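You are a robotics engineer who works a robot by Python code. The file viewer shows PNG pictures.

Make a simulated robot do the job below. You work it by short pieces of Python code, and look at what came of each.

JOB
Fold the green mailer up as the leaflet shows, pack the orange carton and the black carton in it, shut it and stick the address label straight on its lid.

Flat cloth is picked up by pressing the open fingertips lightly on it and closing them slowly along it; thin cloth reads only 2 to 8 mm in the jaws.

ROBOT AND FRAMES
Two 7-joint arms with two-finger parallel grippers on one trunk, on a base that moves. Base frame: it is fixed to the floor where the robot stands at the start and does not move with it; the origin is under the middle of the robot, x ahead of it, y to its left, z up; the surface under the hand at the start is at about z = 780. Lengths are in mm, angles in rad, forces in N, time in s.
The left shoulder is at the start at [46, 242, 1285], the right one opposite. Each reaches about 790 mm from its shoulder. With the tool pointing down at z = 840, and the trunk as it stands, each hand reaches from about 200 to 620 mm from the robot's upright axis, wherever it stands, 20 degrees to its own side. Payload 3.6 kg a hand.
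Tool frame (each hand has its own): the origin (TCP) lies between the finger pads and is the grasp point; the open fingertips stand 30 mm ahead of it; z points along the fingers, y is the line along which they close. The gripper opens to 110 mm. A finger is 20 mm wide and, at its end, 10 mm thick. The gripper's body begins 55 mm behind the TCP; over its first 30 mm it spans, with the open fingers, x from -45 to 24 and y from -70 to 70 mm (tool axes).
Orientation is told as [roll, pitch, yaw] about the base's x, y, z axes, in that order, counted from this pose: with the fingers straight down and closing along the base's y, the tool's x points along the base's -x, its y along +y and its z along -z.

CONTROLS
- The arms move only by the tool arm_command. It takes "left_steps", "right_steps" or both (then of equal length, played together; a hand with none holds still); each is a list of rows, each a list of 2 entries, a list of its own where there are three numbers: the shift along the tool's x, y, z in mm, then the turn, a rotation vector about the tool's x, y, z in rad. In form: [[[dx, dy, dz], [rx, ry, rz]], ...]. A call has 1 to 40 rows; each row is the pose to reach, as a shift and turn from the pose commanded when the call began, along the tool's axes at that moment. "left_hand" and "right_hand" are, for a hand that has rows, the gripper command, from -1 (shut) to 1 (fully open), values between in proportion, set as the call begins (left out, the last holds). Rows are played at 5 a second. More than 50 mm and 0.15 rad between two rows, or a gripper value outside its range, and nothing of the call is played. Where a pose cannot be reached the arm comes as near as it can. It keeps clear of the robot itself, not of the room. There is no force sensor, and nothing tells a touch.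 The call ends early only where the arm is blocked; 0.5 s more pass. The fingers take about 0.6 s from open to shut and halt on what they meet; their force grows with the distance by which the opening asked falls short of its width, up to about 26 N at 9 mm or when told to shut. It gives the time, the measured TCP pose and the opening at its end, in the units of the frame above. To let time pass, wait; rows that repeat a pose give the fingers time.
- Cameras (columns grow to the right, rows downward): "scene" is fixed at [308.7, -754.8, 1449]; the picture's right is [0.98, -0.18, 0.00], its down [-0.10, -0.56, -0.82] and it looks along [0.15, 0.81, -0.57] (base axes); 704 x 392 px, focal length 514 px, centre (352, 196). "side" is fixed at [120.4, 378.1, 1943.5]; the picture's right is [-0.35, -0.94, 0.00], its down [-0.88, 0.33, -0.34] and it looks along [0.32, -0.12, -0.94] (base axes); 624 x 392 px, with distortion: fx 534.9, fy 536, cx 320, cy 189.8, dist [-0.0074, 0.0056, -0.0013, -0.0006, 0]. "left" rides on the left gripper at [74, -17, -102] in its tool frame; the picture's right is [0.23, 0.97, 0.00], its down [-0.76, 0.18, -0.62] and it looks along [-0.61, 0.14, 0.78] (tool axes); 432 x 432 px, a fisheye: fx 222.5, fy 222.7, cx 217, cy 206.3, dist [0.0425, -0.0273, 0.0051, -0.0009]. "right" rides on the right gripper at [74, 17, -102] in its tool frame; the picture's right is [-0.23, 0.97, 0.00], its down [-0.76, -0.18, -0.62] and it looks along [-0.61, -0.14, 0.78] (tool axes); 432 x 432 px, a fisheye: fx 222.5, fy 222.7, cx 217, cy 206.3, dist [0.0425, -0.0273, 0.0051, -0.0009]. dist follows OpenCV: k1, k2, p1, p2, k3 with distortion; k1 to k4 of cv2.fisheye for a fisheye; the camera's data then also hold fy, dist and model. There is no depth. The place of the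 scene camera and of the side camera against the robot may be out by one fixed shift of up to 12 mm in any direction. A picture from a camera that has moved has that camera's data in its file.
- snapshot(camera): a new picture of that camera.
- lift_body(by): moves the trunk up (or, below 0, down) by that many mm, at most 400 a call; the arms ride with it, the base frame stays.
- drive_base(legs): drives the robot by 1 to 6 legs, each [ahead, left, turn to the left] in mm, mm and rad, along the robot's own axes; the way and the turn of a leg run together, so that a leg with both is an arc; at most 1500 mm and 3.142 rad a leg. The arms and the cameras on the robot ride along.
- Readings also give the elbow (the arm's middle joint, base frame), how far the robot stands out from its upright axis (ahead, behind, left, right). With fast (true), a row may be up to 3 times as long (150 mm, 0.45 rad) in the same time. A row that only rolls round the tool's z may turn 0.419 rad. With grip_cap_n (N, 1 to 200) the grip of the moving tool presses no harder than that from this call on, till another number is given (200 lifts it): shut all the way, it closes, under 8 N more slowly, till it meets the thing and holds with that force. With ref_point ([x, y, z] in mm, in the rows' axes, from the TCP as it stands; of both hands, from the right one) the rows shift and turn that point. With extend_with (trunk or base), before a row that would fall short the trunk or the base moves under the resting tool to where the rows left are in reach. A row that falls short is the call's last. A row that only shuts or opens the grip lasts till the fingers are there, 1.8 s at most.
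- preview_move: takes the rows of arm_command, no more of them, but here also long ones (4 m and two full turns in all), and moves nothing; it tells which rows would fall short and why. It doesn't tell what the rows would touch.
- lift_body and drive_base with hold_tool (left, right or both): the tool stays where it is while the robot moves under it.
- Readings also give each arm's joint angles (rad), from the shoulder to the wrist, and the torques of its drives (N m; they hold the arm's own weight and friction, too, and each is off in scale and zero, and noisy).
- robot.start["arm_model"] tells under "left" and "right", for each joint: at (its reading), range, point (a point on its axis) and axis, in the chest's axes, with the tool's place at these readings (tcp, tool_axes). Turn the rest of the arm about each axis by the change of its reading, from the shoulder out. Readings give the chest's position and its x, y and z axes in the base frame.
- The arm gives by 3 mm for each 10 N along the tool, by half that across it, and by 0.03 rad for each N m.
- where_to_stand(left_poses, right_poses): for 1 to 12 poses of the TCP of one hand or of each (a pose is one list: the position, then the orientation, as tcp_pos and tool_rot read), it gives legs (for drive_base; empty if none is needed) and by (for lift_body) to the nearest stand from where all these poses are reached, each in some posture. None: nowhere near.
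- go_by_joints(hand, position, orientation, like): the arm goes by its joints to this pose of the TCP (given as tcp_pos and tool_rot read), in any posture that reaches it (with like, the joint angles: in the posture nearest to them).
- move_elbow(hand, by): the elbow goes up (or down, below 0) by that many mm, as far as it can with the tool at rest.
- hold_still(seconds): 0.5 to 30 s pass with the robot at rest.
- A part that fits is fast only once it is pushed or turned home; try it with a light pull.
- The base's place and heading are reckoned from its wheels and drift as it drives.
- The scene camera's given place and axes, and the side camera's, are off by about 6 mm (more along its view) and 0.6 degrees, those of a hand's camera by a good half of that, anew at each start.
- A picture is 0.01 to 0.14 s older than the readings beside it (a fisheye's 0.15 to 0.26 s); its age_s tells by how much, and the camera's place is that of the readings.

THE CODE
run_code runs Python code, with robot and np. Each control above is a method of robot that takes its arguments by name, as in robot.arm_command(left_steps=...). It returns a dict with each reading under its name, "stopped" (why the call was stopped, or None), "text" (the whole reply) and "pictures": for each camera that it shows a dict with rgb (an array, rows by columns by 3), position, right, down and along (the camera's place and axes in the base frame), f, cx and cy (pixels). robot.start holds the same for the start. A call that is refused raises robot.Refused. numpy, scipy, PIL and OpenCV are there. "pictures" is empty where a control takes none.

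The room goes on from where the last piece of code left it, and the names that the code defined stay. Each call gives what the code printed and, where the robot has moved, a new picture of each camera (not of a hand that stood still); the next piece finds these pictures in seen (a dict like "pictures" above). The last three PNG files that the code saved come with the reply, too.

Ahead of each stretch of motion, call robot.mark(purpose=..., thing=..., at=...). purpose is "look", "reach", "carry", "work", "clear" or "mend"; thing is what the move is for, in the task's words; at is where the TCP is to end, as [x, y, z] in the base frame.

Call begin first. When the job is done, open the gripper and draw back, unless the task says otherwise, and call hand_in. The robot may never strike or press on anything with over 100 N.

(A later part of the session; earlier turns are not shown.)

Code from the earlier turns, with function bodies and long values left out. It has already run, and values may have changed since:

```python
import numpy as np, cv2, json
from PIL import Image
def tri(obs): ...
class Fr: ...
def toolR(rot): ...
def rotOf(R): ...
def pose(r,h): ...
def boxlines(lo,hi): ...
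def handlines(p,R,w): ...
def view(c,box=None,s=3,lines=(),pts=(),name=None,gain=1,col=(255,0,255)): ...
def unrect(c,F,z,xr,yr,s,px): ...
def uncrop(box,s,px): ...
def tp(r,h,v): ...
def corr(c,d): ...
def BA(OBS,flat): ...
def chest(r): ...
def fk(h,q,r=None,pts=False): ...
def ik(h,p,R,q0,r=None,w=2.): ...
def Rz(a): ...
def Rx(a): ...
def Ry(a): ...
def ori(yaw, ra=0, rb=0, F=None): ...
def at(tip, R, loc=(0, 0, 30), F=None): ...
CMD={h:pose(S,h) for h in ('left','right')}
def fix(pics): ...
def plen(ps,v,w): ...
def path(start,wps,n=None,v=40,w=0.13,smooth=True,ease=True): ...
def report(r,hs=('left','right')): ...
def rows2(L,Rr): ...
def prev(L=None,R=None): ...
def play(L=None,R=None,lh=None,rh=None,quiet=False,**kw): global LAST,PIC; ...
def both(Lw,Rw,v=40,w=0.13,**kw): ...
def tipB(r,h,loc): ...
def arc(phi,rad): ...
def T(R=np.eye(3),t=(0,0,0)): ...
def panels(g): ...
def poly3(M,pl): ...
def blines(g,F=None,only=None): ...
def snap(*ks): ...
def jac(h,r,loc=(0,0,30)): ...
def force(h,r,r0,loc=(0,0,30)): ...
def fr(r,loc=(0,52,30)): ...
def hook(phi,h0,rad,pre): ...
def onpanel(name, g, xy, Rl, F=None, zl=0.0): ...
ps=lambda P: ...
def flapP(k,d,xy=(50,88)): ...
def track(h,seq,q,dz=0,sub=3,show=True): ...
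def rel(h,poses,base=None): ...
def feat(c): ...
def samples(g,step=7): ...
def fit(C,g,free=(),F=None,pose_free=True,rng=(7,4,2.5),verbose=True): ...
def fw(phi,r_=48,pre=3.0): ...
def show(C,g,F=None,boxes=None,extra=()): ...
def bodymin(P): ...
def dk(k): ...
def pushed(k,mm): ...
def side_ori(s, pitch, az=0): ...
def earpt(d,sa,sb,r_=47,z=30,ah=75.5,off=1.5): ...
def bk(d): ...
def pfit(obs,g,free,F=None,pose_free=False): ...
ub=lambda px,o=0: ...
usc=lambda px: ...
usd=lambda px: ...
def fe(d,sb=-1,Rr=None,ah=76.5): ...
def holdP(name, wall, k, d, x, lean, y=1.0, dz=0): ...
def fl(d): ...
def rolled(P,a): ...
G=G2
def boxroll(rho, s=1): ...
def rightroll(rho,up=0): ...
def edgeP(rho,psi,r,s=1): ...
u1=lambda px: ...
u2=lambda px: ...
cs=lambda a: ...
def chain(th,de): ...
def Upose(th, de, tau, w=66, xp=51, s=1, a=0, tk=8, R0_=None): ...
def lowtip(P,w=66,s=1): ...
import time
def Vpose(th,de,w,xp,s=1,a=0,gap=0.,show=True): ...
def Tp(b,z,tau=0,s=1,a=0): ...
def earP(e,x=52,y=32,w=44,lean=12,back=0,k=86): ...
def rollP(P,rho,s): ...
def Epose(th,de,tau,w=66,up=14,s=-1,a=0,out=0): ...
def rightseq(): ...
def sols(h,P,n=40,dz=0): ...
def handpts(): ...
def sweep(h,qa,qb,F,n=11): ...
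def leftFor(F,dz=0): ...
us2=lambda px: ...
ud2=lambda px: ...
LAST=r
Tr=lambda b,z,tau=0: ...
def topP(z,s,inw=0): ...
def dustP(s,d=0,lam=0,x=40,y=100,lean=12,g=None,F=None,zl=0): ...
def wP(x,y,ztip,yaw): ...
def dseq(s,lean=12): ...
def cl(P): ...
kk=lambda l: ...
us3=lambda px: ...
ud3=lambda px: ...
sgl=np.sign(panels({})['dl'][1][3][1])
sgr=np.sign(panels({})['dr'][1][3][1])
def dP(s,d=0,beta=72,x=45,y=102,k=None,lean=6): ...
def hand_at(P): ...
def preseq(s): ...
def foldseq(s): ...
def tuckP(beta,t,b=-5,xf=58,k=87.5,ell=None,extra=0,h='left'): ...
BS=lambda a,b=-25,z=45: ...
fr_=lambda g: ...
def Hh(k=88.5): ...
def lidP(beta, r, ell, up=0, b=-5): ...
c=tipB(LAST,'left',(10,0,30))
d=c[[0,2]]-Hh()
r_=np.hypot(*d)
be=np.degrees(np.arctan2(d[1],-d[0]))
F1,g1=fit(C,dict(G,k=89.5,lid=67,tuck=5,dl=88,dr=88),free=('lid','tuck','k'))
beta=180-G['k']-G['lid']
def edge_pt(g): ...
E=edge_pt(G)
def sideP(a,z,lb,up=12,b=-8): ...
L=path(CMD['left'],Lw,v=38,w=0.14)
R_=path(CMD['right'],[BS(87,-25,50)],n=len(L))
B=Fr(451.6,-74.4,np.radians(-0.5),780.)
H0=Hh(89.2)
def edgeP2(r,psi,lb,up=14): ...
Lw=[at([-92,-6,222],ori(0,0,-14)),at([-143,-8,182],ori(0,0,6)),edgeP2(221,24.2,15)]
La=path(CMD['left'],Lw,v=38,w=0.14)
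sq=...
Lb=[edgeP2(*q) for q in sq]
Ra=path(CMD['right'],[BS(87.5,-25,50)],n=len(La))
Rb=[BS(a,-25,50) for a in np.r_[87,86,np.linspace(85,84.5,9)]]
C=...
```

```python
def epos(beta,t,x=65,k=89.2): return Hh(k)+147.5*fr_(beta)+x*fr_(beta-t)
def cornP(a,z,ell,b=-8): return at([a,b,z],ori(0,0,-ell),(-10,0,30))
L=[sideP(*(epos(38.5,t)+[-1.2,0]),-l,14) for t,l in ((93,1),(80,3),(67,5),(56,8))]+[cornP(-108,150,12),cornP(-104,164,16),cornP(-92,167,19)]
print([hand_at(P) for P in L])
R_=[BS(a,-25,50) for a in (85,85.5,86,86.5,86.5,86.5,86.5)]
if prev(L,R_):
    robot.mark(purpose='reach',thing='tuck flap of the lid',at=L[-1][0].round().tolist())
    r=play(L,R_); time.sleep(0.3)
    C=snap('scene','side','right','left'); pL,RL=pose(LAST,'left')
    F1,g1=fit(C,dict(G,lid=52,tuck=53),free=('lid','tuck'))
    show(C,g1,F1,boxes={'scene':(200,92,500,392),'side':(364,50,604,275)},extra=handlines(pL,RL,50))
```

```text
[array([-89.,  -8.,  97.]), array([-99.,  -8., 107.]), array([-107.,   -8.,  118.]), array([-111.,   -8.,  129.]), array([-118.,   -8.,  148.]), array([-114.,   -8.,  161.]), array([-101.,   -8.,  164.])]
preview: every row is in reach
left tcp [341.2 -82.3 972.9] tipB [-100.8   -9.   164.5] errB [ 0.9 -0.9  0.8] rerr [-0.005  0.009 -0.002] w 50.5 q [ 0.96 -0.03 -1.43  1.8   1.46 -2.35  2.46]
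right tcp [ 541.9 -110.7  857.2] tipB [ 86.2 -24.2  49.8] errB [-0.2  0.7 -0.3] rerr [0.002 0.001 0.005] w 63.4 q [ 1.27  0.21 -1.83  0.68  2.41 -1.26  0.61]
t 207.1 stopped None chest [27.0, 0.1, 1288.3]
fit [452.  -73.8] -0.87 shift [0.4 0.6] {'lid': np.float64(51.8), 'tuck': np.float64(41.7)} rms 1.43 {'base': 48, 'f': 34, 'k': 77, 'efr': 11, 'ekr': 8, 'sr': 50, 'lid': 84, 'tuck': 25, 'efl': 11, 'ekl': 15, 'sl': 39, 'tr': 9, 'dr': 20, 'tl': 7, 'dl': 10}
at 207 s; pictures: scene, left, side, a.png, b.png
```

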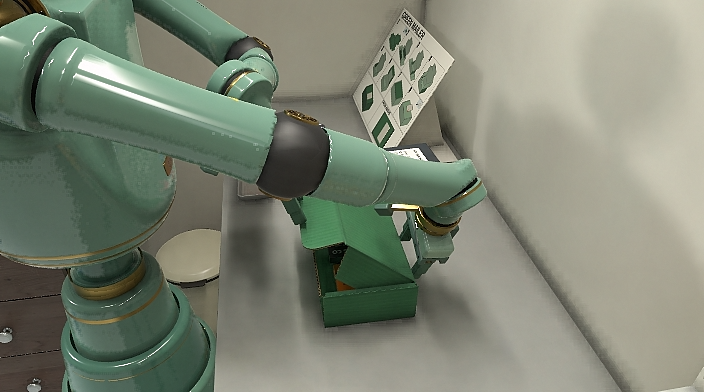

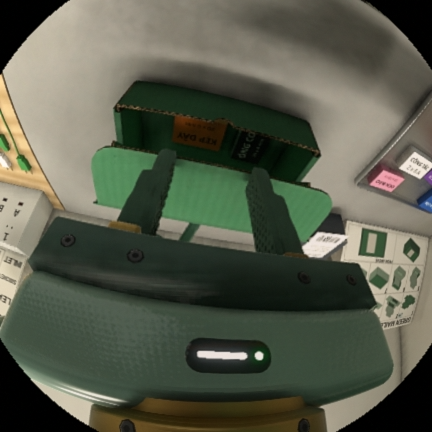

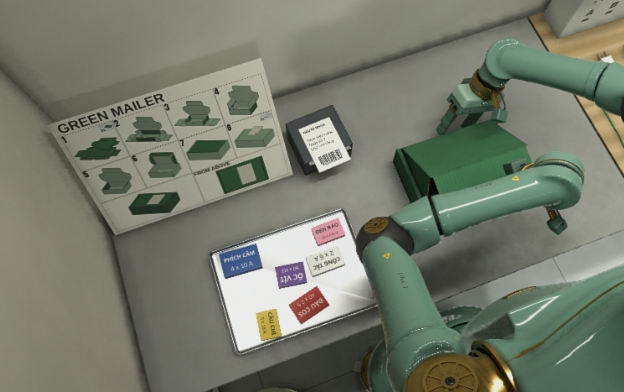

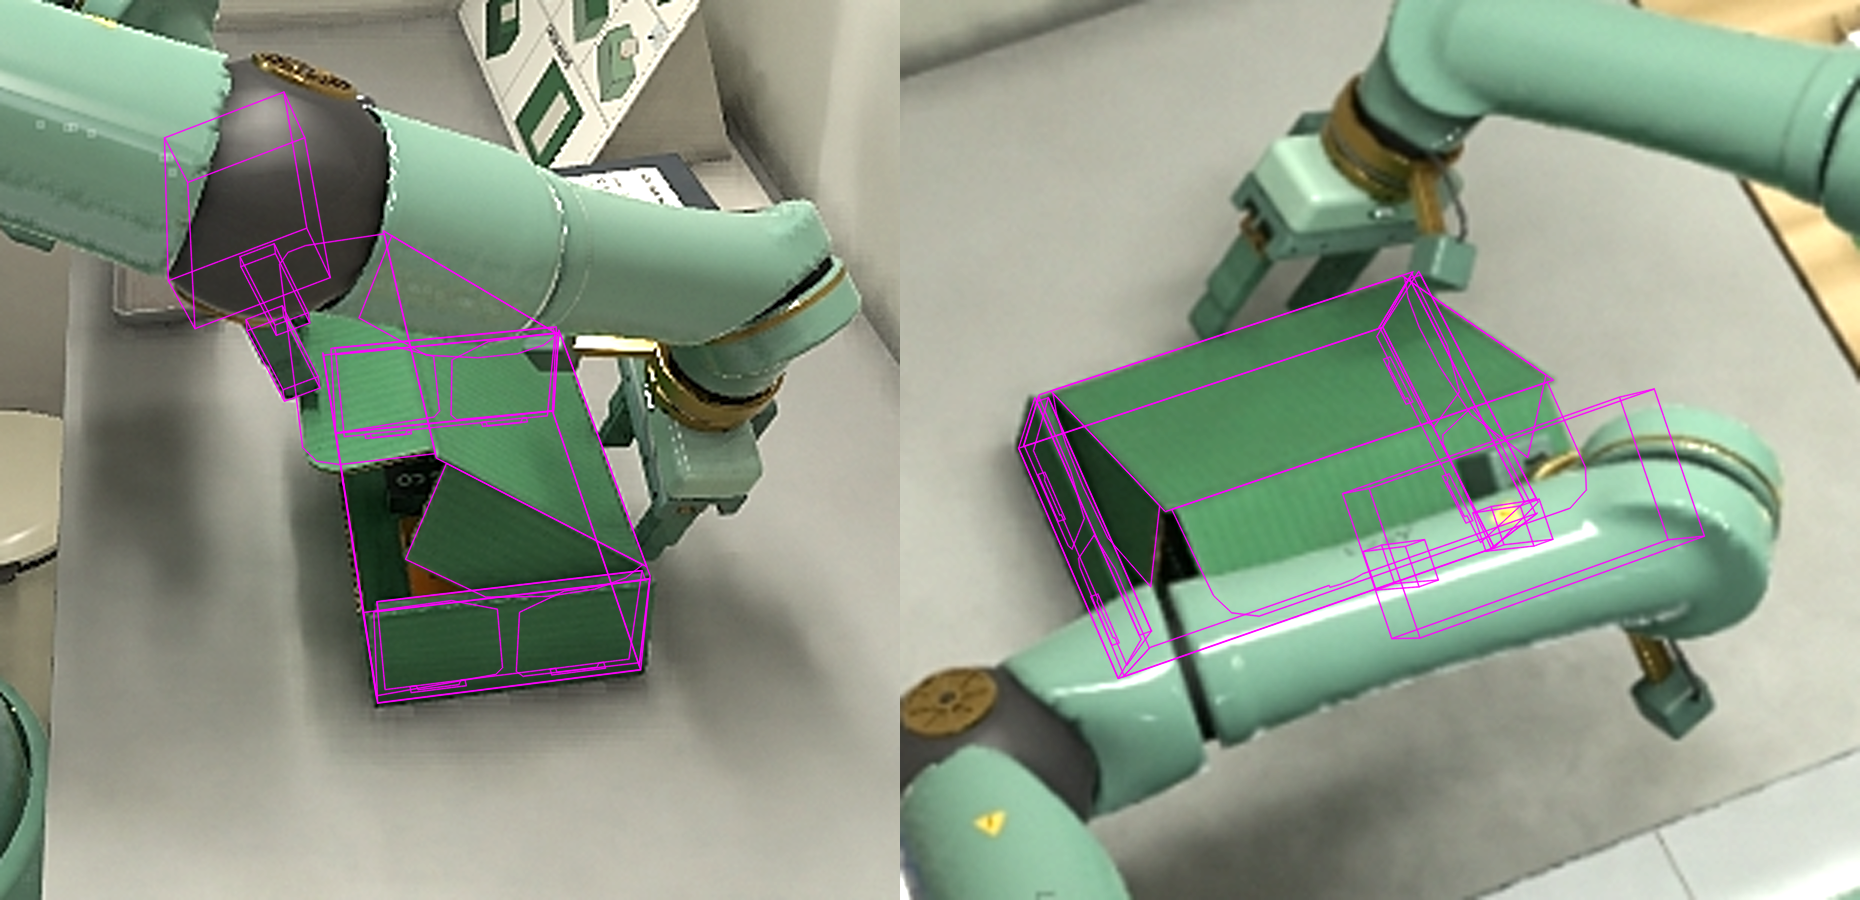

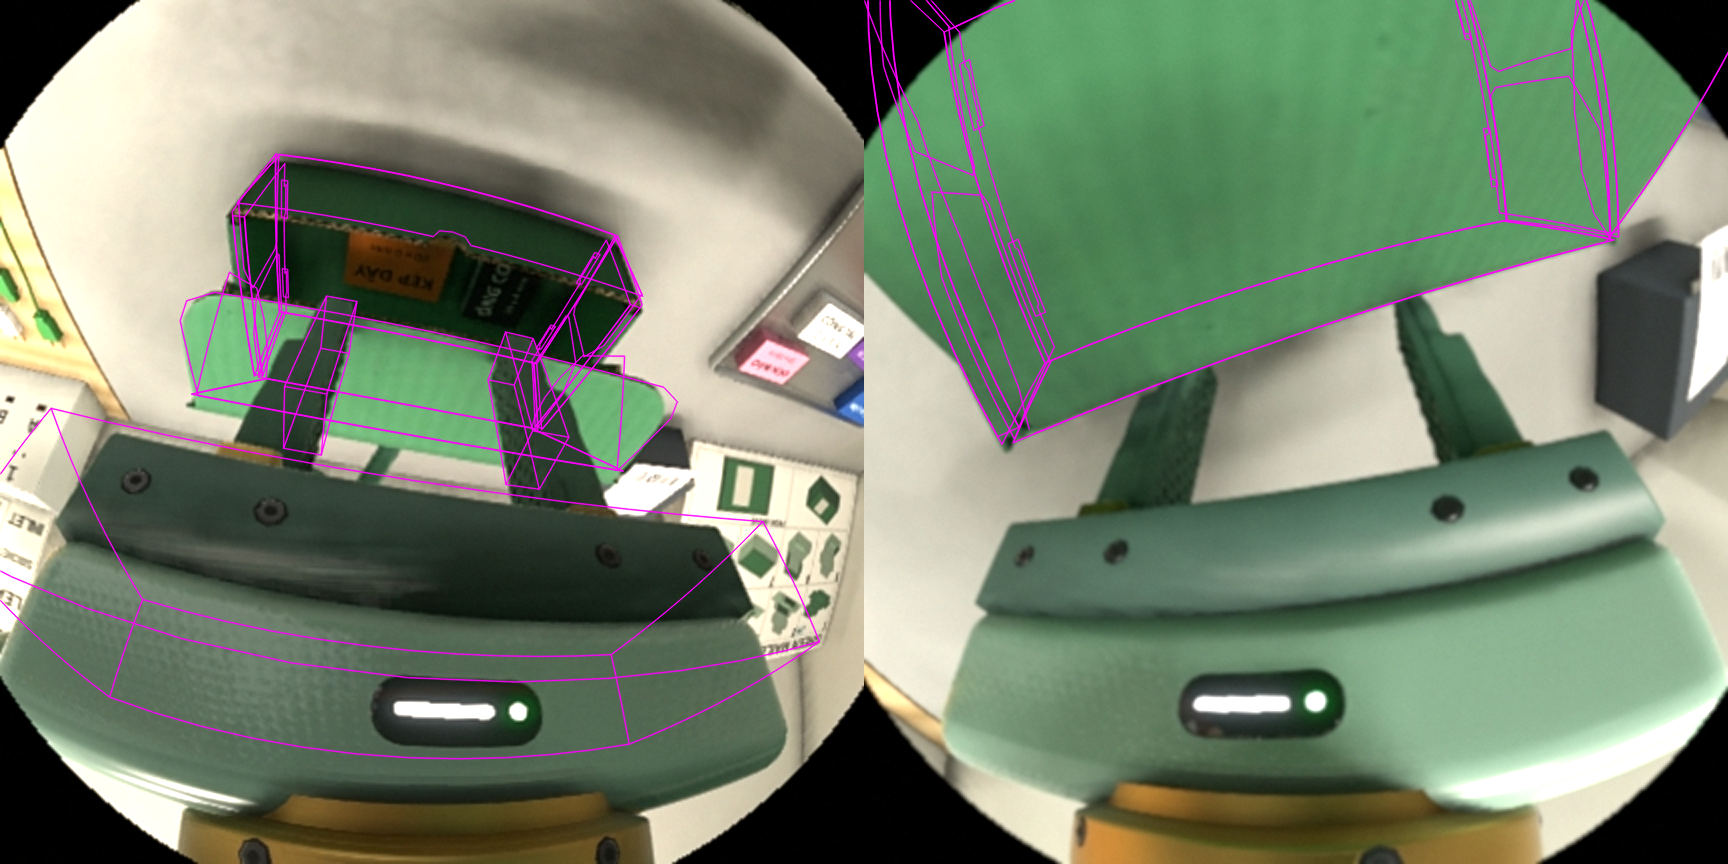

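```python
B=Fr(451.8,-74.1,np.radians(-0.6),780.)
def faceP(beta,t,x=47,extra=0,ell=20): p=epos(beta,t,x)+(1.2-extra)*fr_(beta-t+90); return cornP(p[0],p[1],ell)
sq=[(39,58,0),(38.7,68,0),(38,78,0.3),(36.5,88,0.8),(34.5,96,1.2),(31.5,103,1.5)]
L=[cornP(-86.5,162,20)]+[faceP(be,t,extra=e) for be,t,e in sq]; print([hand_at(P) for P in L])
R_=[BS(a,-25,50) for a in (86.5,86,85.5,85,84.5,84,84)]
if prev(L,R_):
    robot.mark(purpose='work',thing='tuck flap of the lid',at=L[-1][0].round().tolist())
    r=play(L,R_); time.sleep(0.3)
    C=snap('scene','side','right','left'); pL,RL=pose(LAST,'left')
    show(C,dict(G,lid=59.3,tuck=103),B,boxes={'scene':(200,92,500,392),'side':(364,50,604,275)})
    view(C['scene'],(290,220,390,320),9,name='c.png',gain=1.8)
```

```text
[array([-96.,  -8., 159.]), array([-93.,  -8., 148.]), array([-91.,  -8., 139.]), array([-87.,  -8., 130.]), array([-82.,  -8., 120.]), array([-78.,  -8., 111.]), array([-74.,  -8., 101.])]
preview: every row is in reach
left tcp [367.4 -82.2 910. ] tipB [-74.2  -9.1 101.8] errB [ 0.3 -1.   0.5] rerr [-0.003  0.004 -0.006] w 50.5 q [ 0.89 -0.02 -1.48  1.62  1.16 -2.04  2.19]
right tcp [ 541.  -112.   857.1] tipB [ 85.3 -25.7  49.6] errB [ 1.2 -0.7 -0.4] rerr [-0.    -0.002  0.   ] w 63.6 q [ 1.28  0.23 -1.83  0.71  2.4  -1.24  0.62]
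t 208.9 stopped None chest [26.7, 0.3, 1288.3]
at 209 s; pictures: scene, left, side, a.png, b.png, c.png
```

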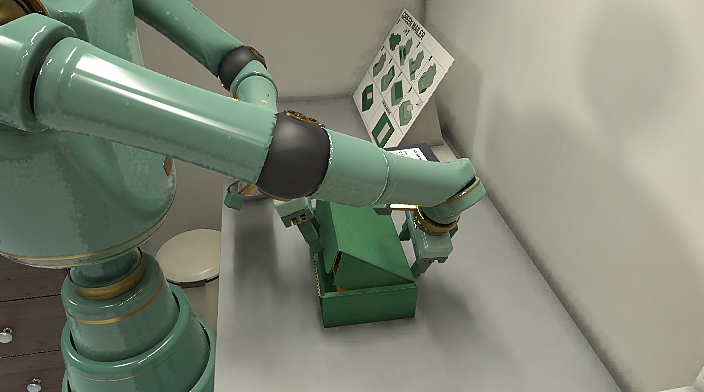

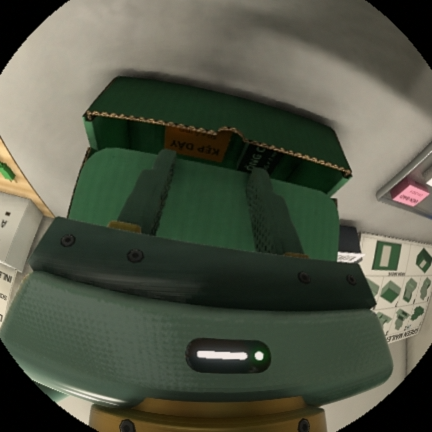

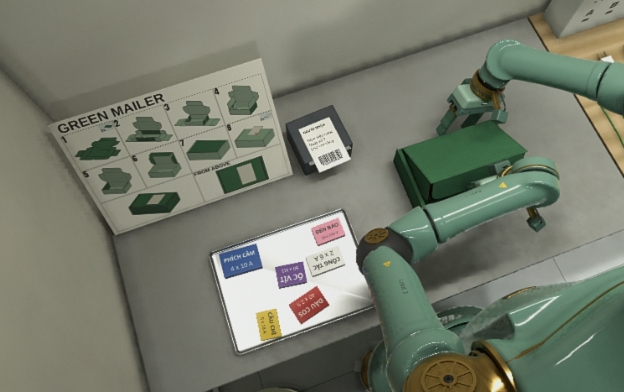

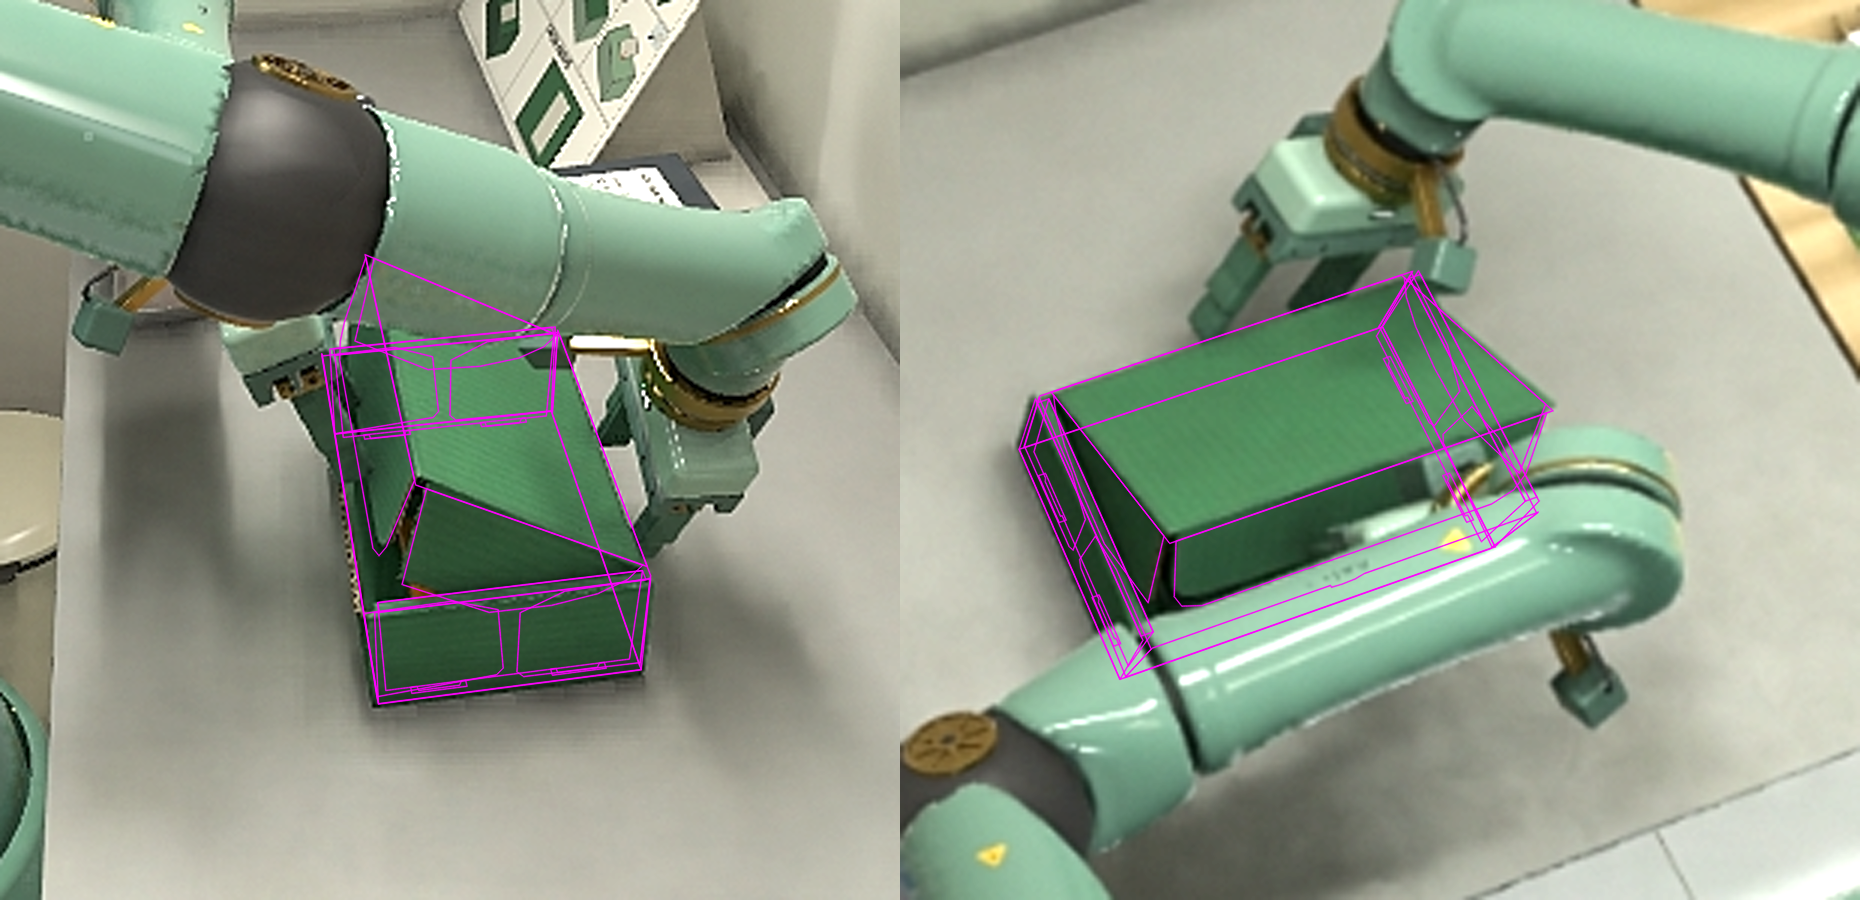

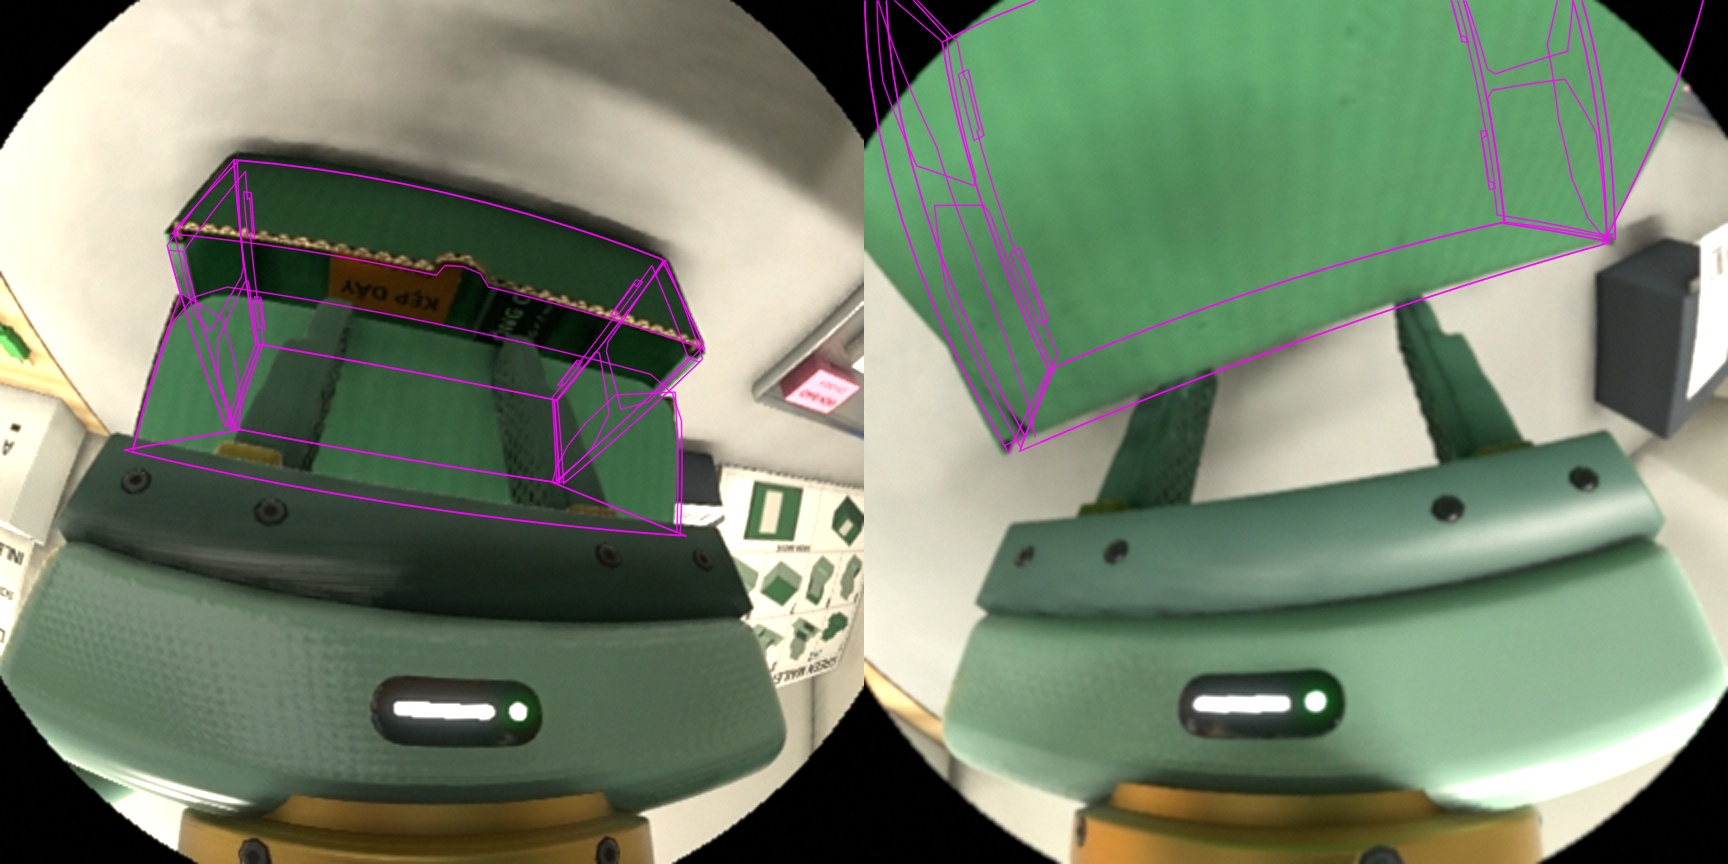

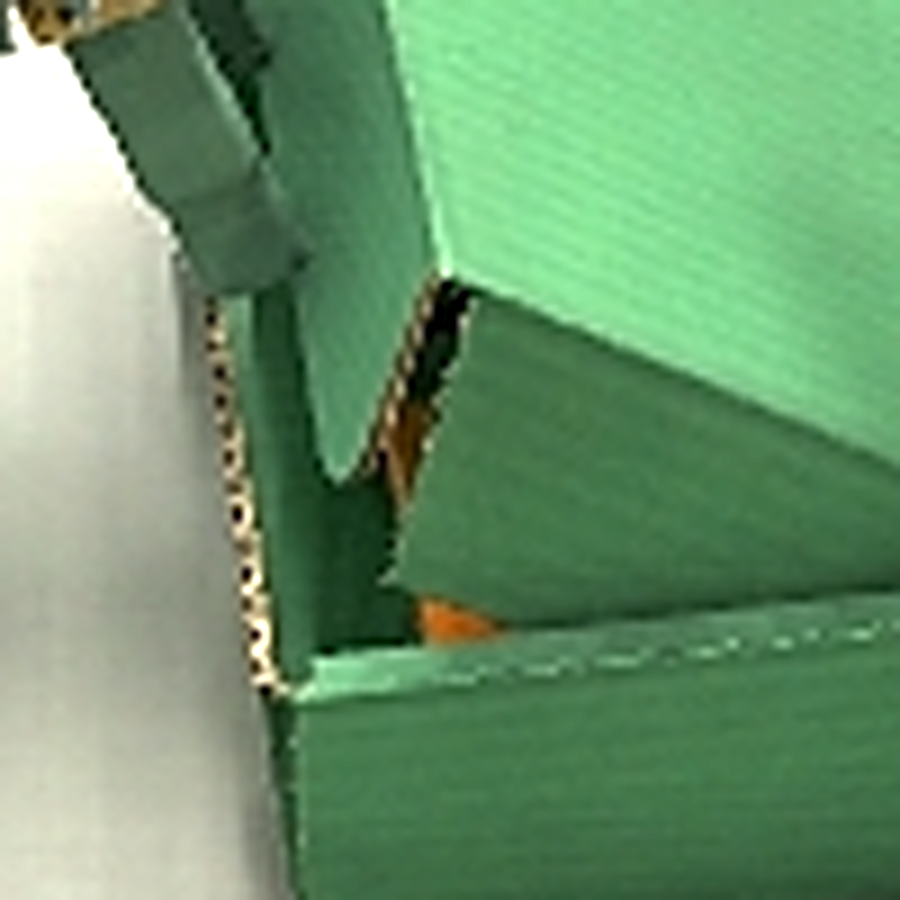

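```python
print(B.l(CMD['left'][0]+CMD['left'][1]@[-10,0,30]))
L=[cornP(*q) for q in ((-65,96,19),(-65.5,87,17.5),(-66.5,80,16),(-67.5,76.5,15),(-73,76.8,15),(-82,79,15),(-85,95,13),(-81,120,9),(-66,140,5),(-42,140,2))]
R_=[BS(a,-25,50) for a in (84.5,84.5,84.5,84.5,85,86,87,87,87,87)]
if prev(L,R_):
    robot.mark(purpose='work',thing='tuck flap into the mailer',at=L[3][0].round().tolist())
    r=play(L,R_); time.sleep(0.3)
    C=snap('scene','side','right','left')
    F1,g1=fit(C,dict(G,k=90,lid=68.5,tuck=97),free=('lid','k'))
    show(C,g1,F1,boxes={'scene':(200,92,500,392),'side':(364,50,604,275)})
    view(C['scene'],(290,230,390,330),9,name='c.png',gain=1.8)
```

```text
[-64.909  -8.    104.695]
preview: every row is in reach
left tcp [398.  -82.4 947.3] tipB [-52.9  -9.  137.3] errB [-0.7 -0.9 -2.3] rerr [-0.003  0.008 -0.002] w 50.4 q [ 1.   -0.08 -1.27  1.4   1.59 -2.15  2.05]
right tcp [ 543.5 -113.8  858.9] tipB [ 87.6 -27.5  51.4] errB [ 0.8 -2.5  1.4] rerr [-0.001  0.007 -0.002] w 63.5 q [ 1.27  0.21 -1.82  0.66  2.42 -1.27  0.62]
t 211.3 stopped None chest [27.4, 0.0, 1287.0]
fit [451.4 -76.8] -1.31 shift [-0.4 -2.7] {'lid': np.float64(79.9), 'k': np.float64(87.9)} rms 1.38 {'base': 79, 'f': 101, 'k': 73, 'efr': 16, 'efl': 14, 'ekr': 10, 'sl': 29, 'sr': 57, 'lid': 71, 'tuck': 3, 'ekl': 14, 'tr': 8, 'dr': 11, 'tl': 2, 'dl': 7}
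at 212 s; pictures: scene, left, side, a.png, b.png, c.png
```

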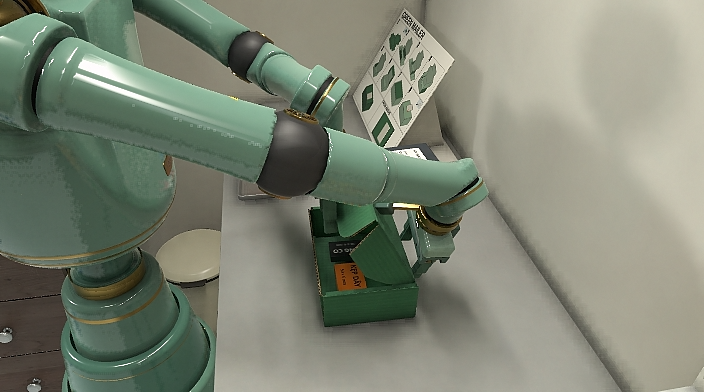

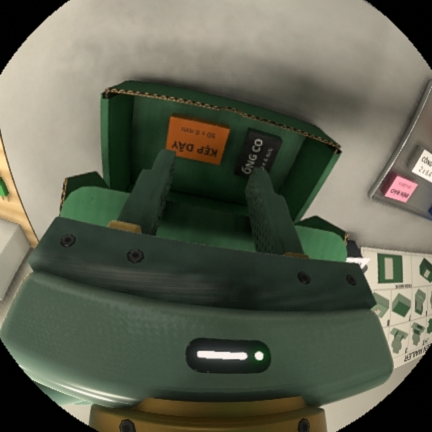

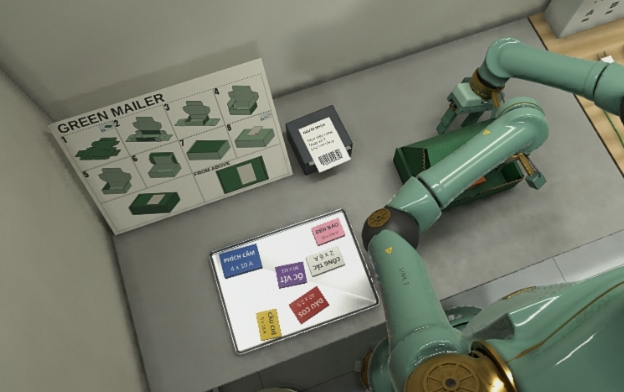

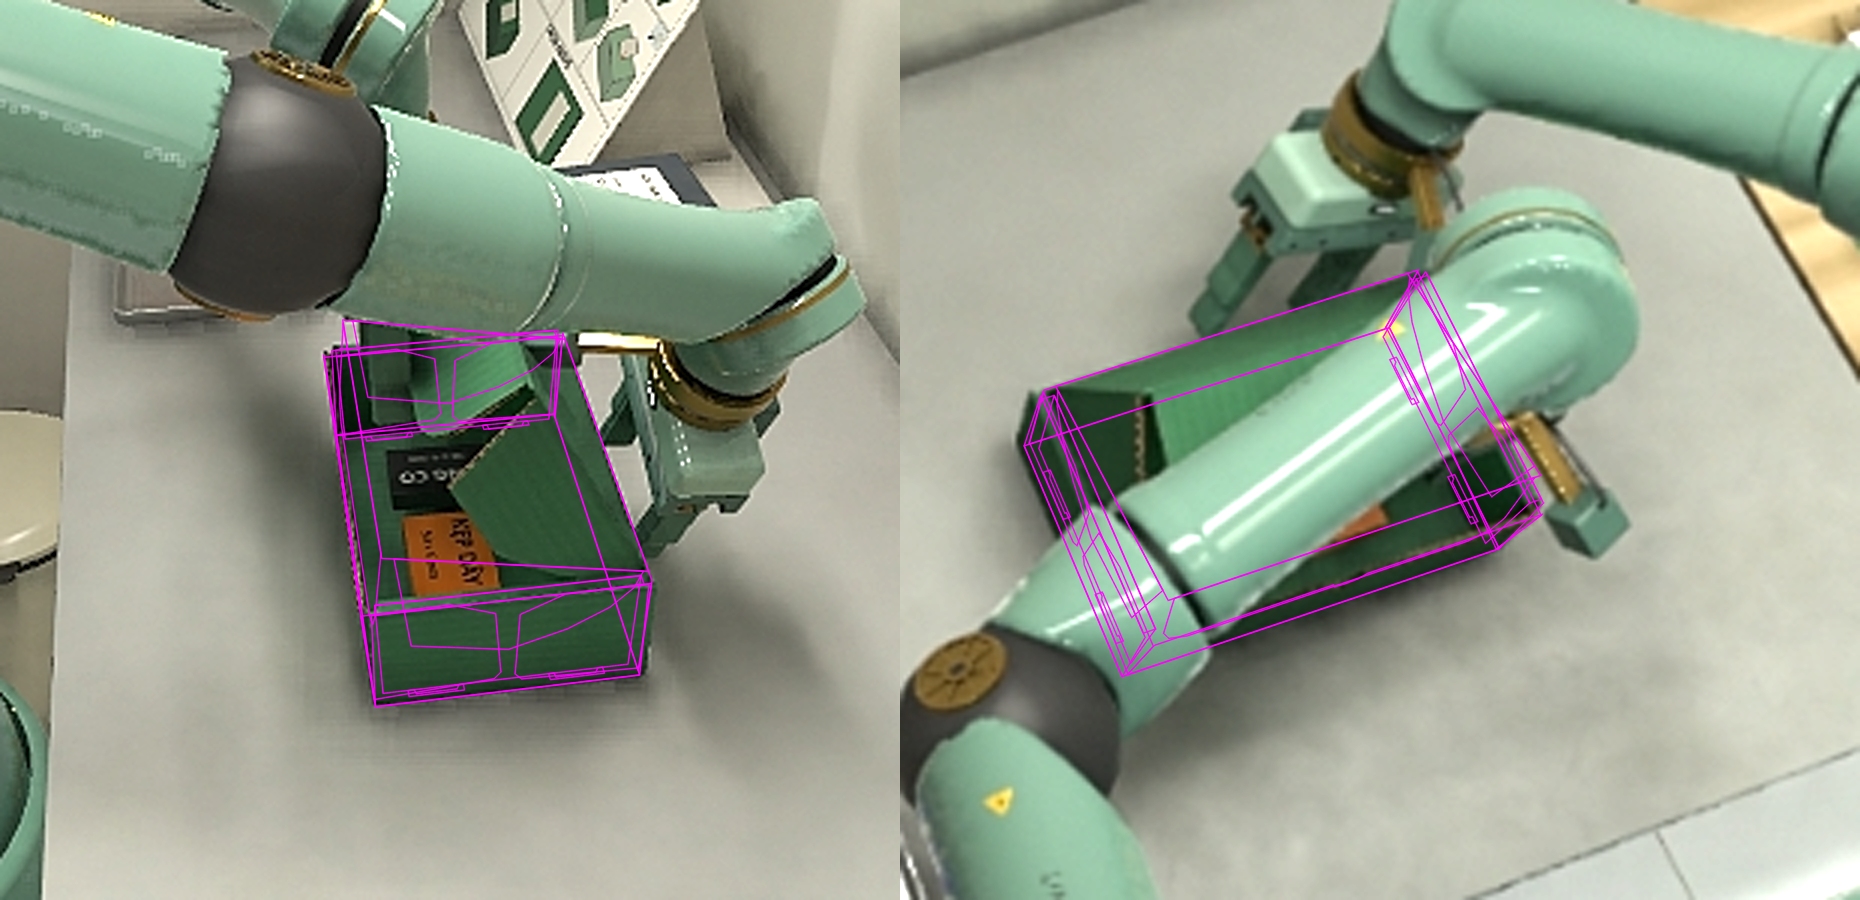

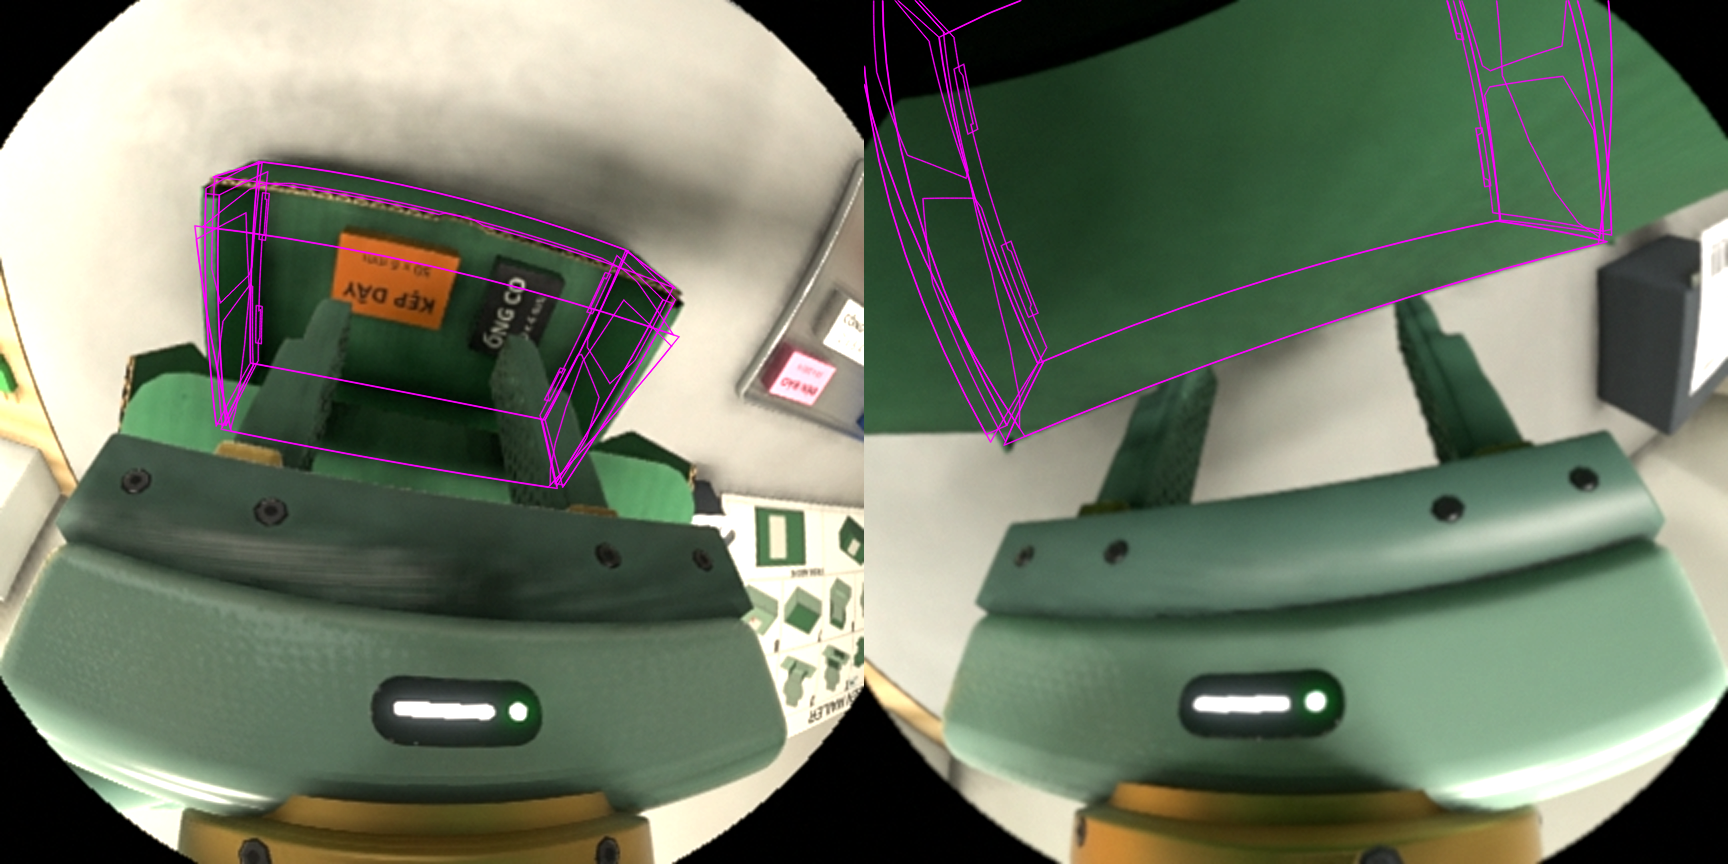

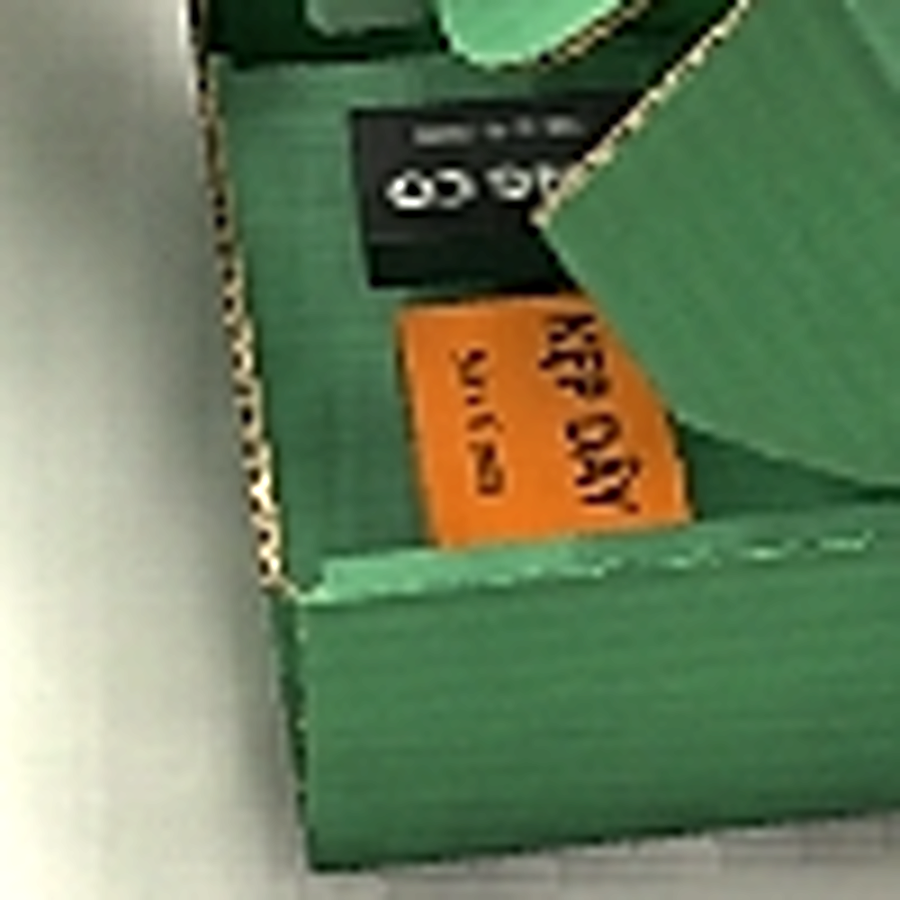

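```python
C=snap('scene','side','right','left')
obs=[(C['scene'],'dr',(61,sgr*120),us3((451,484))),(C['scene'],'dr',(61,sgr*65),us3((497,551))),(C['scene'],'dr',(0,sgr*141),us3((537,401))),
     (C['left'],'dr',(61,sgr*120),ub((133,357))),(C['left'],'dr',(61,sgr*65),ub((197,343))),(C['left'],'dl',(61,sgl*120),ub((695,467))),(C['left'],'dl',(61,sgl*65),ub((635,432)))]
F1,g1=pfit(obs,dict(G,k=89,lid=30,dl=80,dr=80,tuck=80),['lid','dl','dr'])
F1,g1=fit(C,dict(g1,tuck=85),free=('lid','tuck','dl','dr'),rng=(6,4,2.5))
print(180-g1['k']-g1['lid'])
pL,RL=pose(LAST,'left')
show(C,g1,F1,boxes={'scene':(200,92,500,392),'side':(364,50,604,275)},extra=handlines(pL,RL,50))
Image.fromarray(np.hstack([view(C['scene'],(340,240,430,320),10,gain=1.8),view(C['side'],(385,135,445,195),13,gain=2.2)[:780].repeat(1,0)[np.r_[0:780,[779]*20]]])).save('c.png')
```

```text
[451.8 -74.1] -0.6 {'lid': 28.4, 'dl': 83.8, 'dr': 84.4} [-0.3  0.8  0.4  0.2  0.  -1.4  1.2  2.3 -1.2  1.7  1.2 -2.4  0.2 -1.8]
fit [452.1 -76.2] -1.65 shift [ 0.3 -2.1] {'lid': np.float64(28.3), 'tuck': np.float64(85.0), 'dl': np.float64(83.6), 'dr': np.float64(85.4)} rms 1.49 {'base': 69, 'f': 91, 'k': 57, 'efr': 21, 'efl': 16, 'ekr': 10, 'sl': 39, 'sr': 64, 'lid': 46, 'ekl': 15, 'tr': 16, 'dl': 19, 'dr': 11, 'tl': 12}
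62.65770230927261
at 212 s; pictures: a.png, b.png, c.png
```

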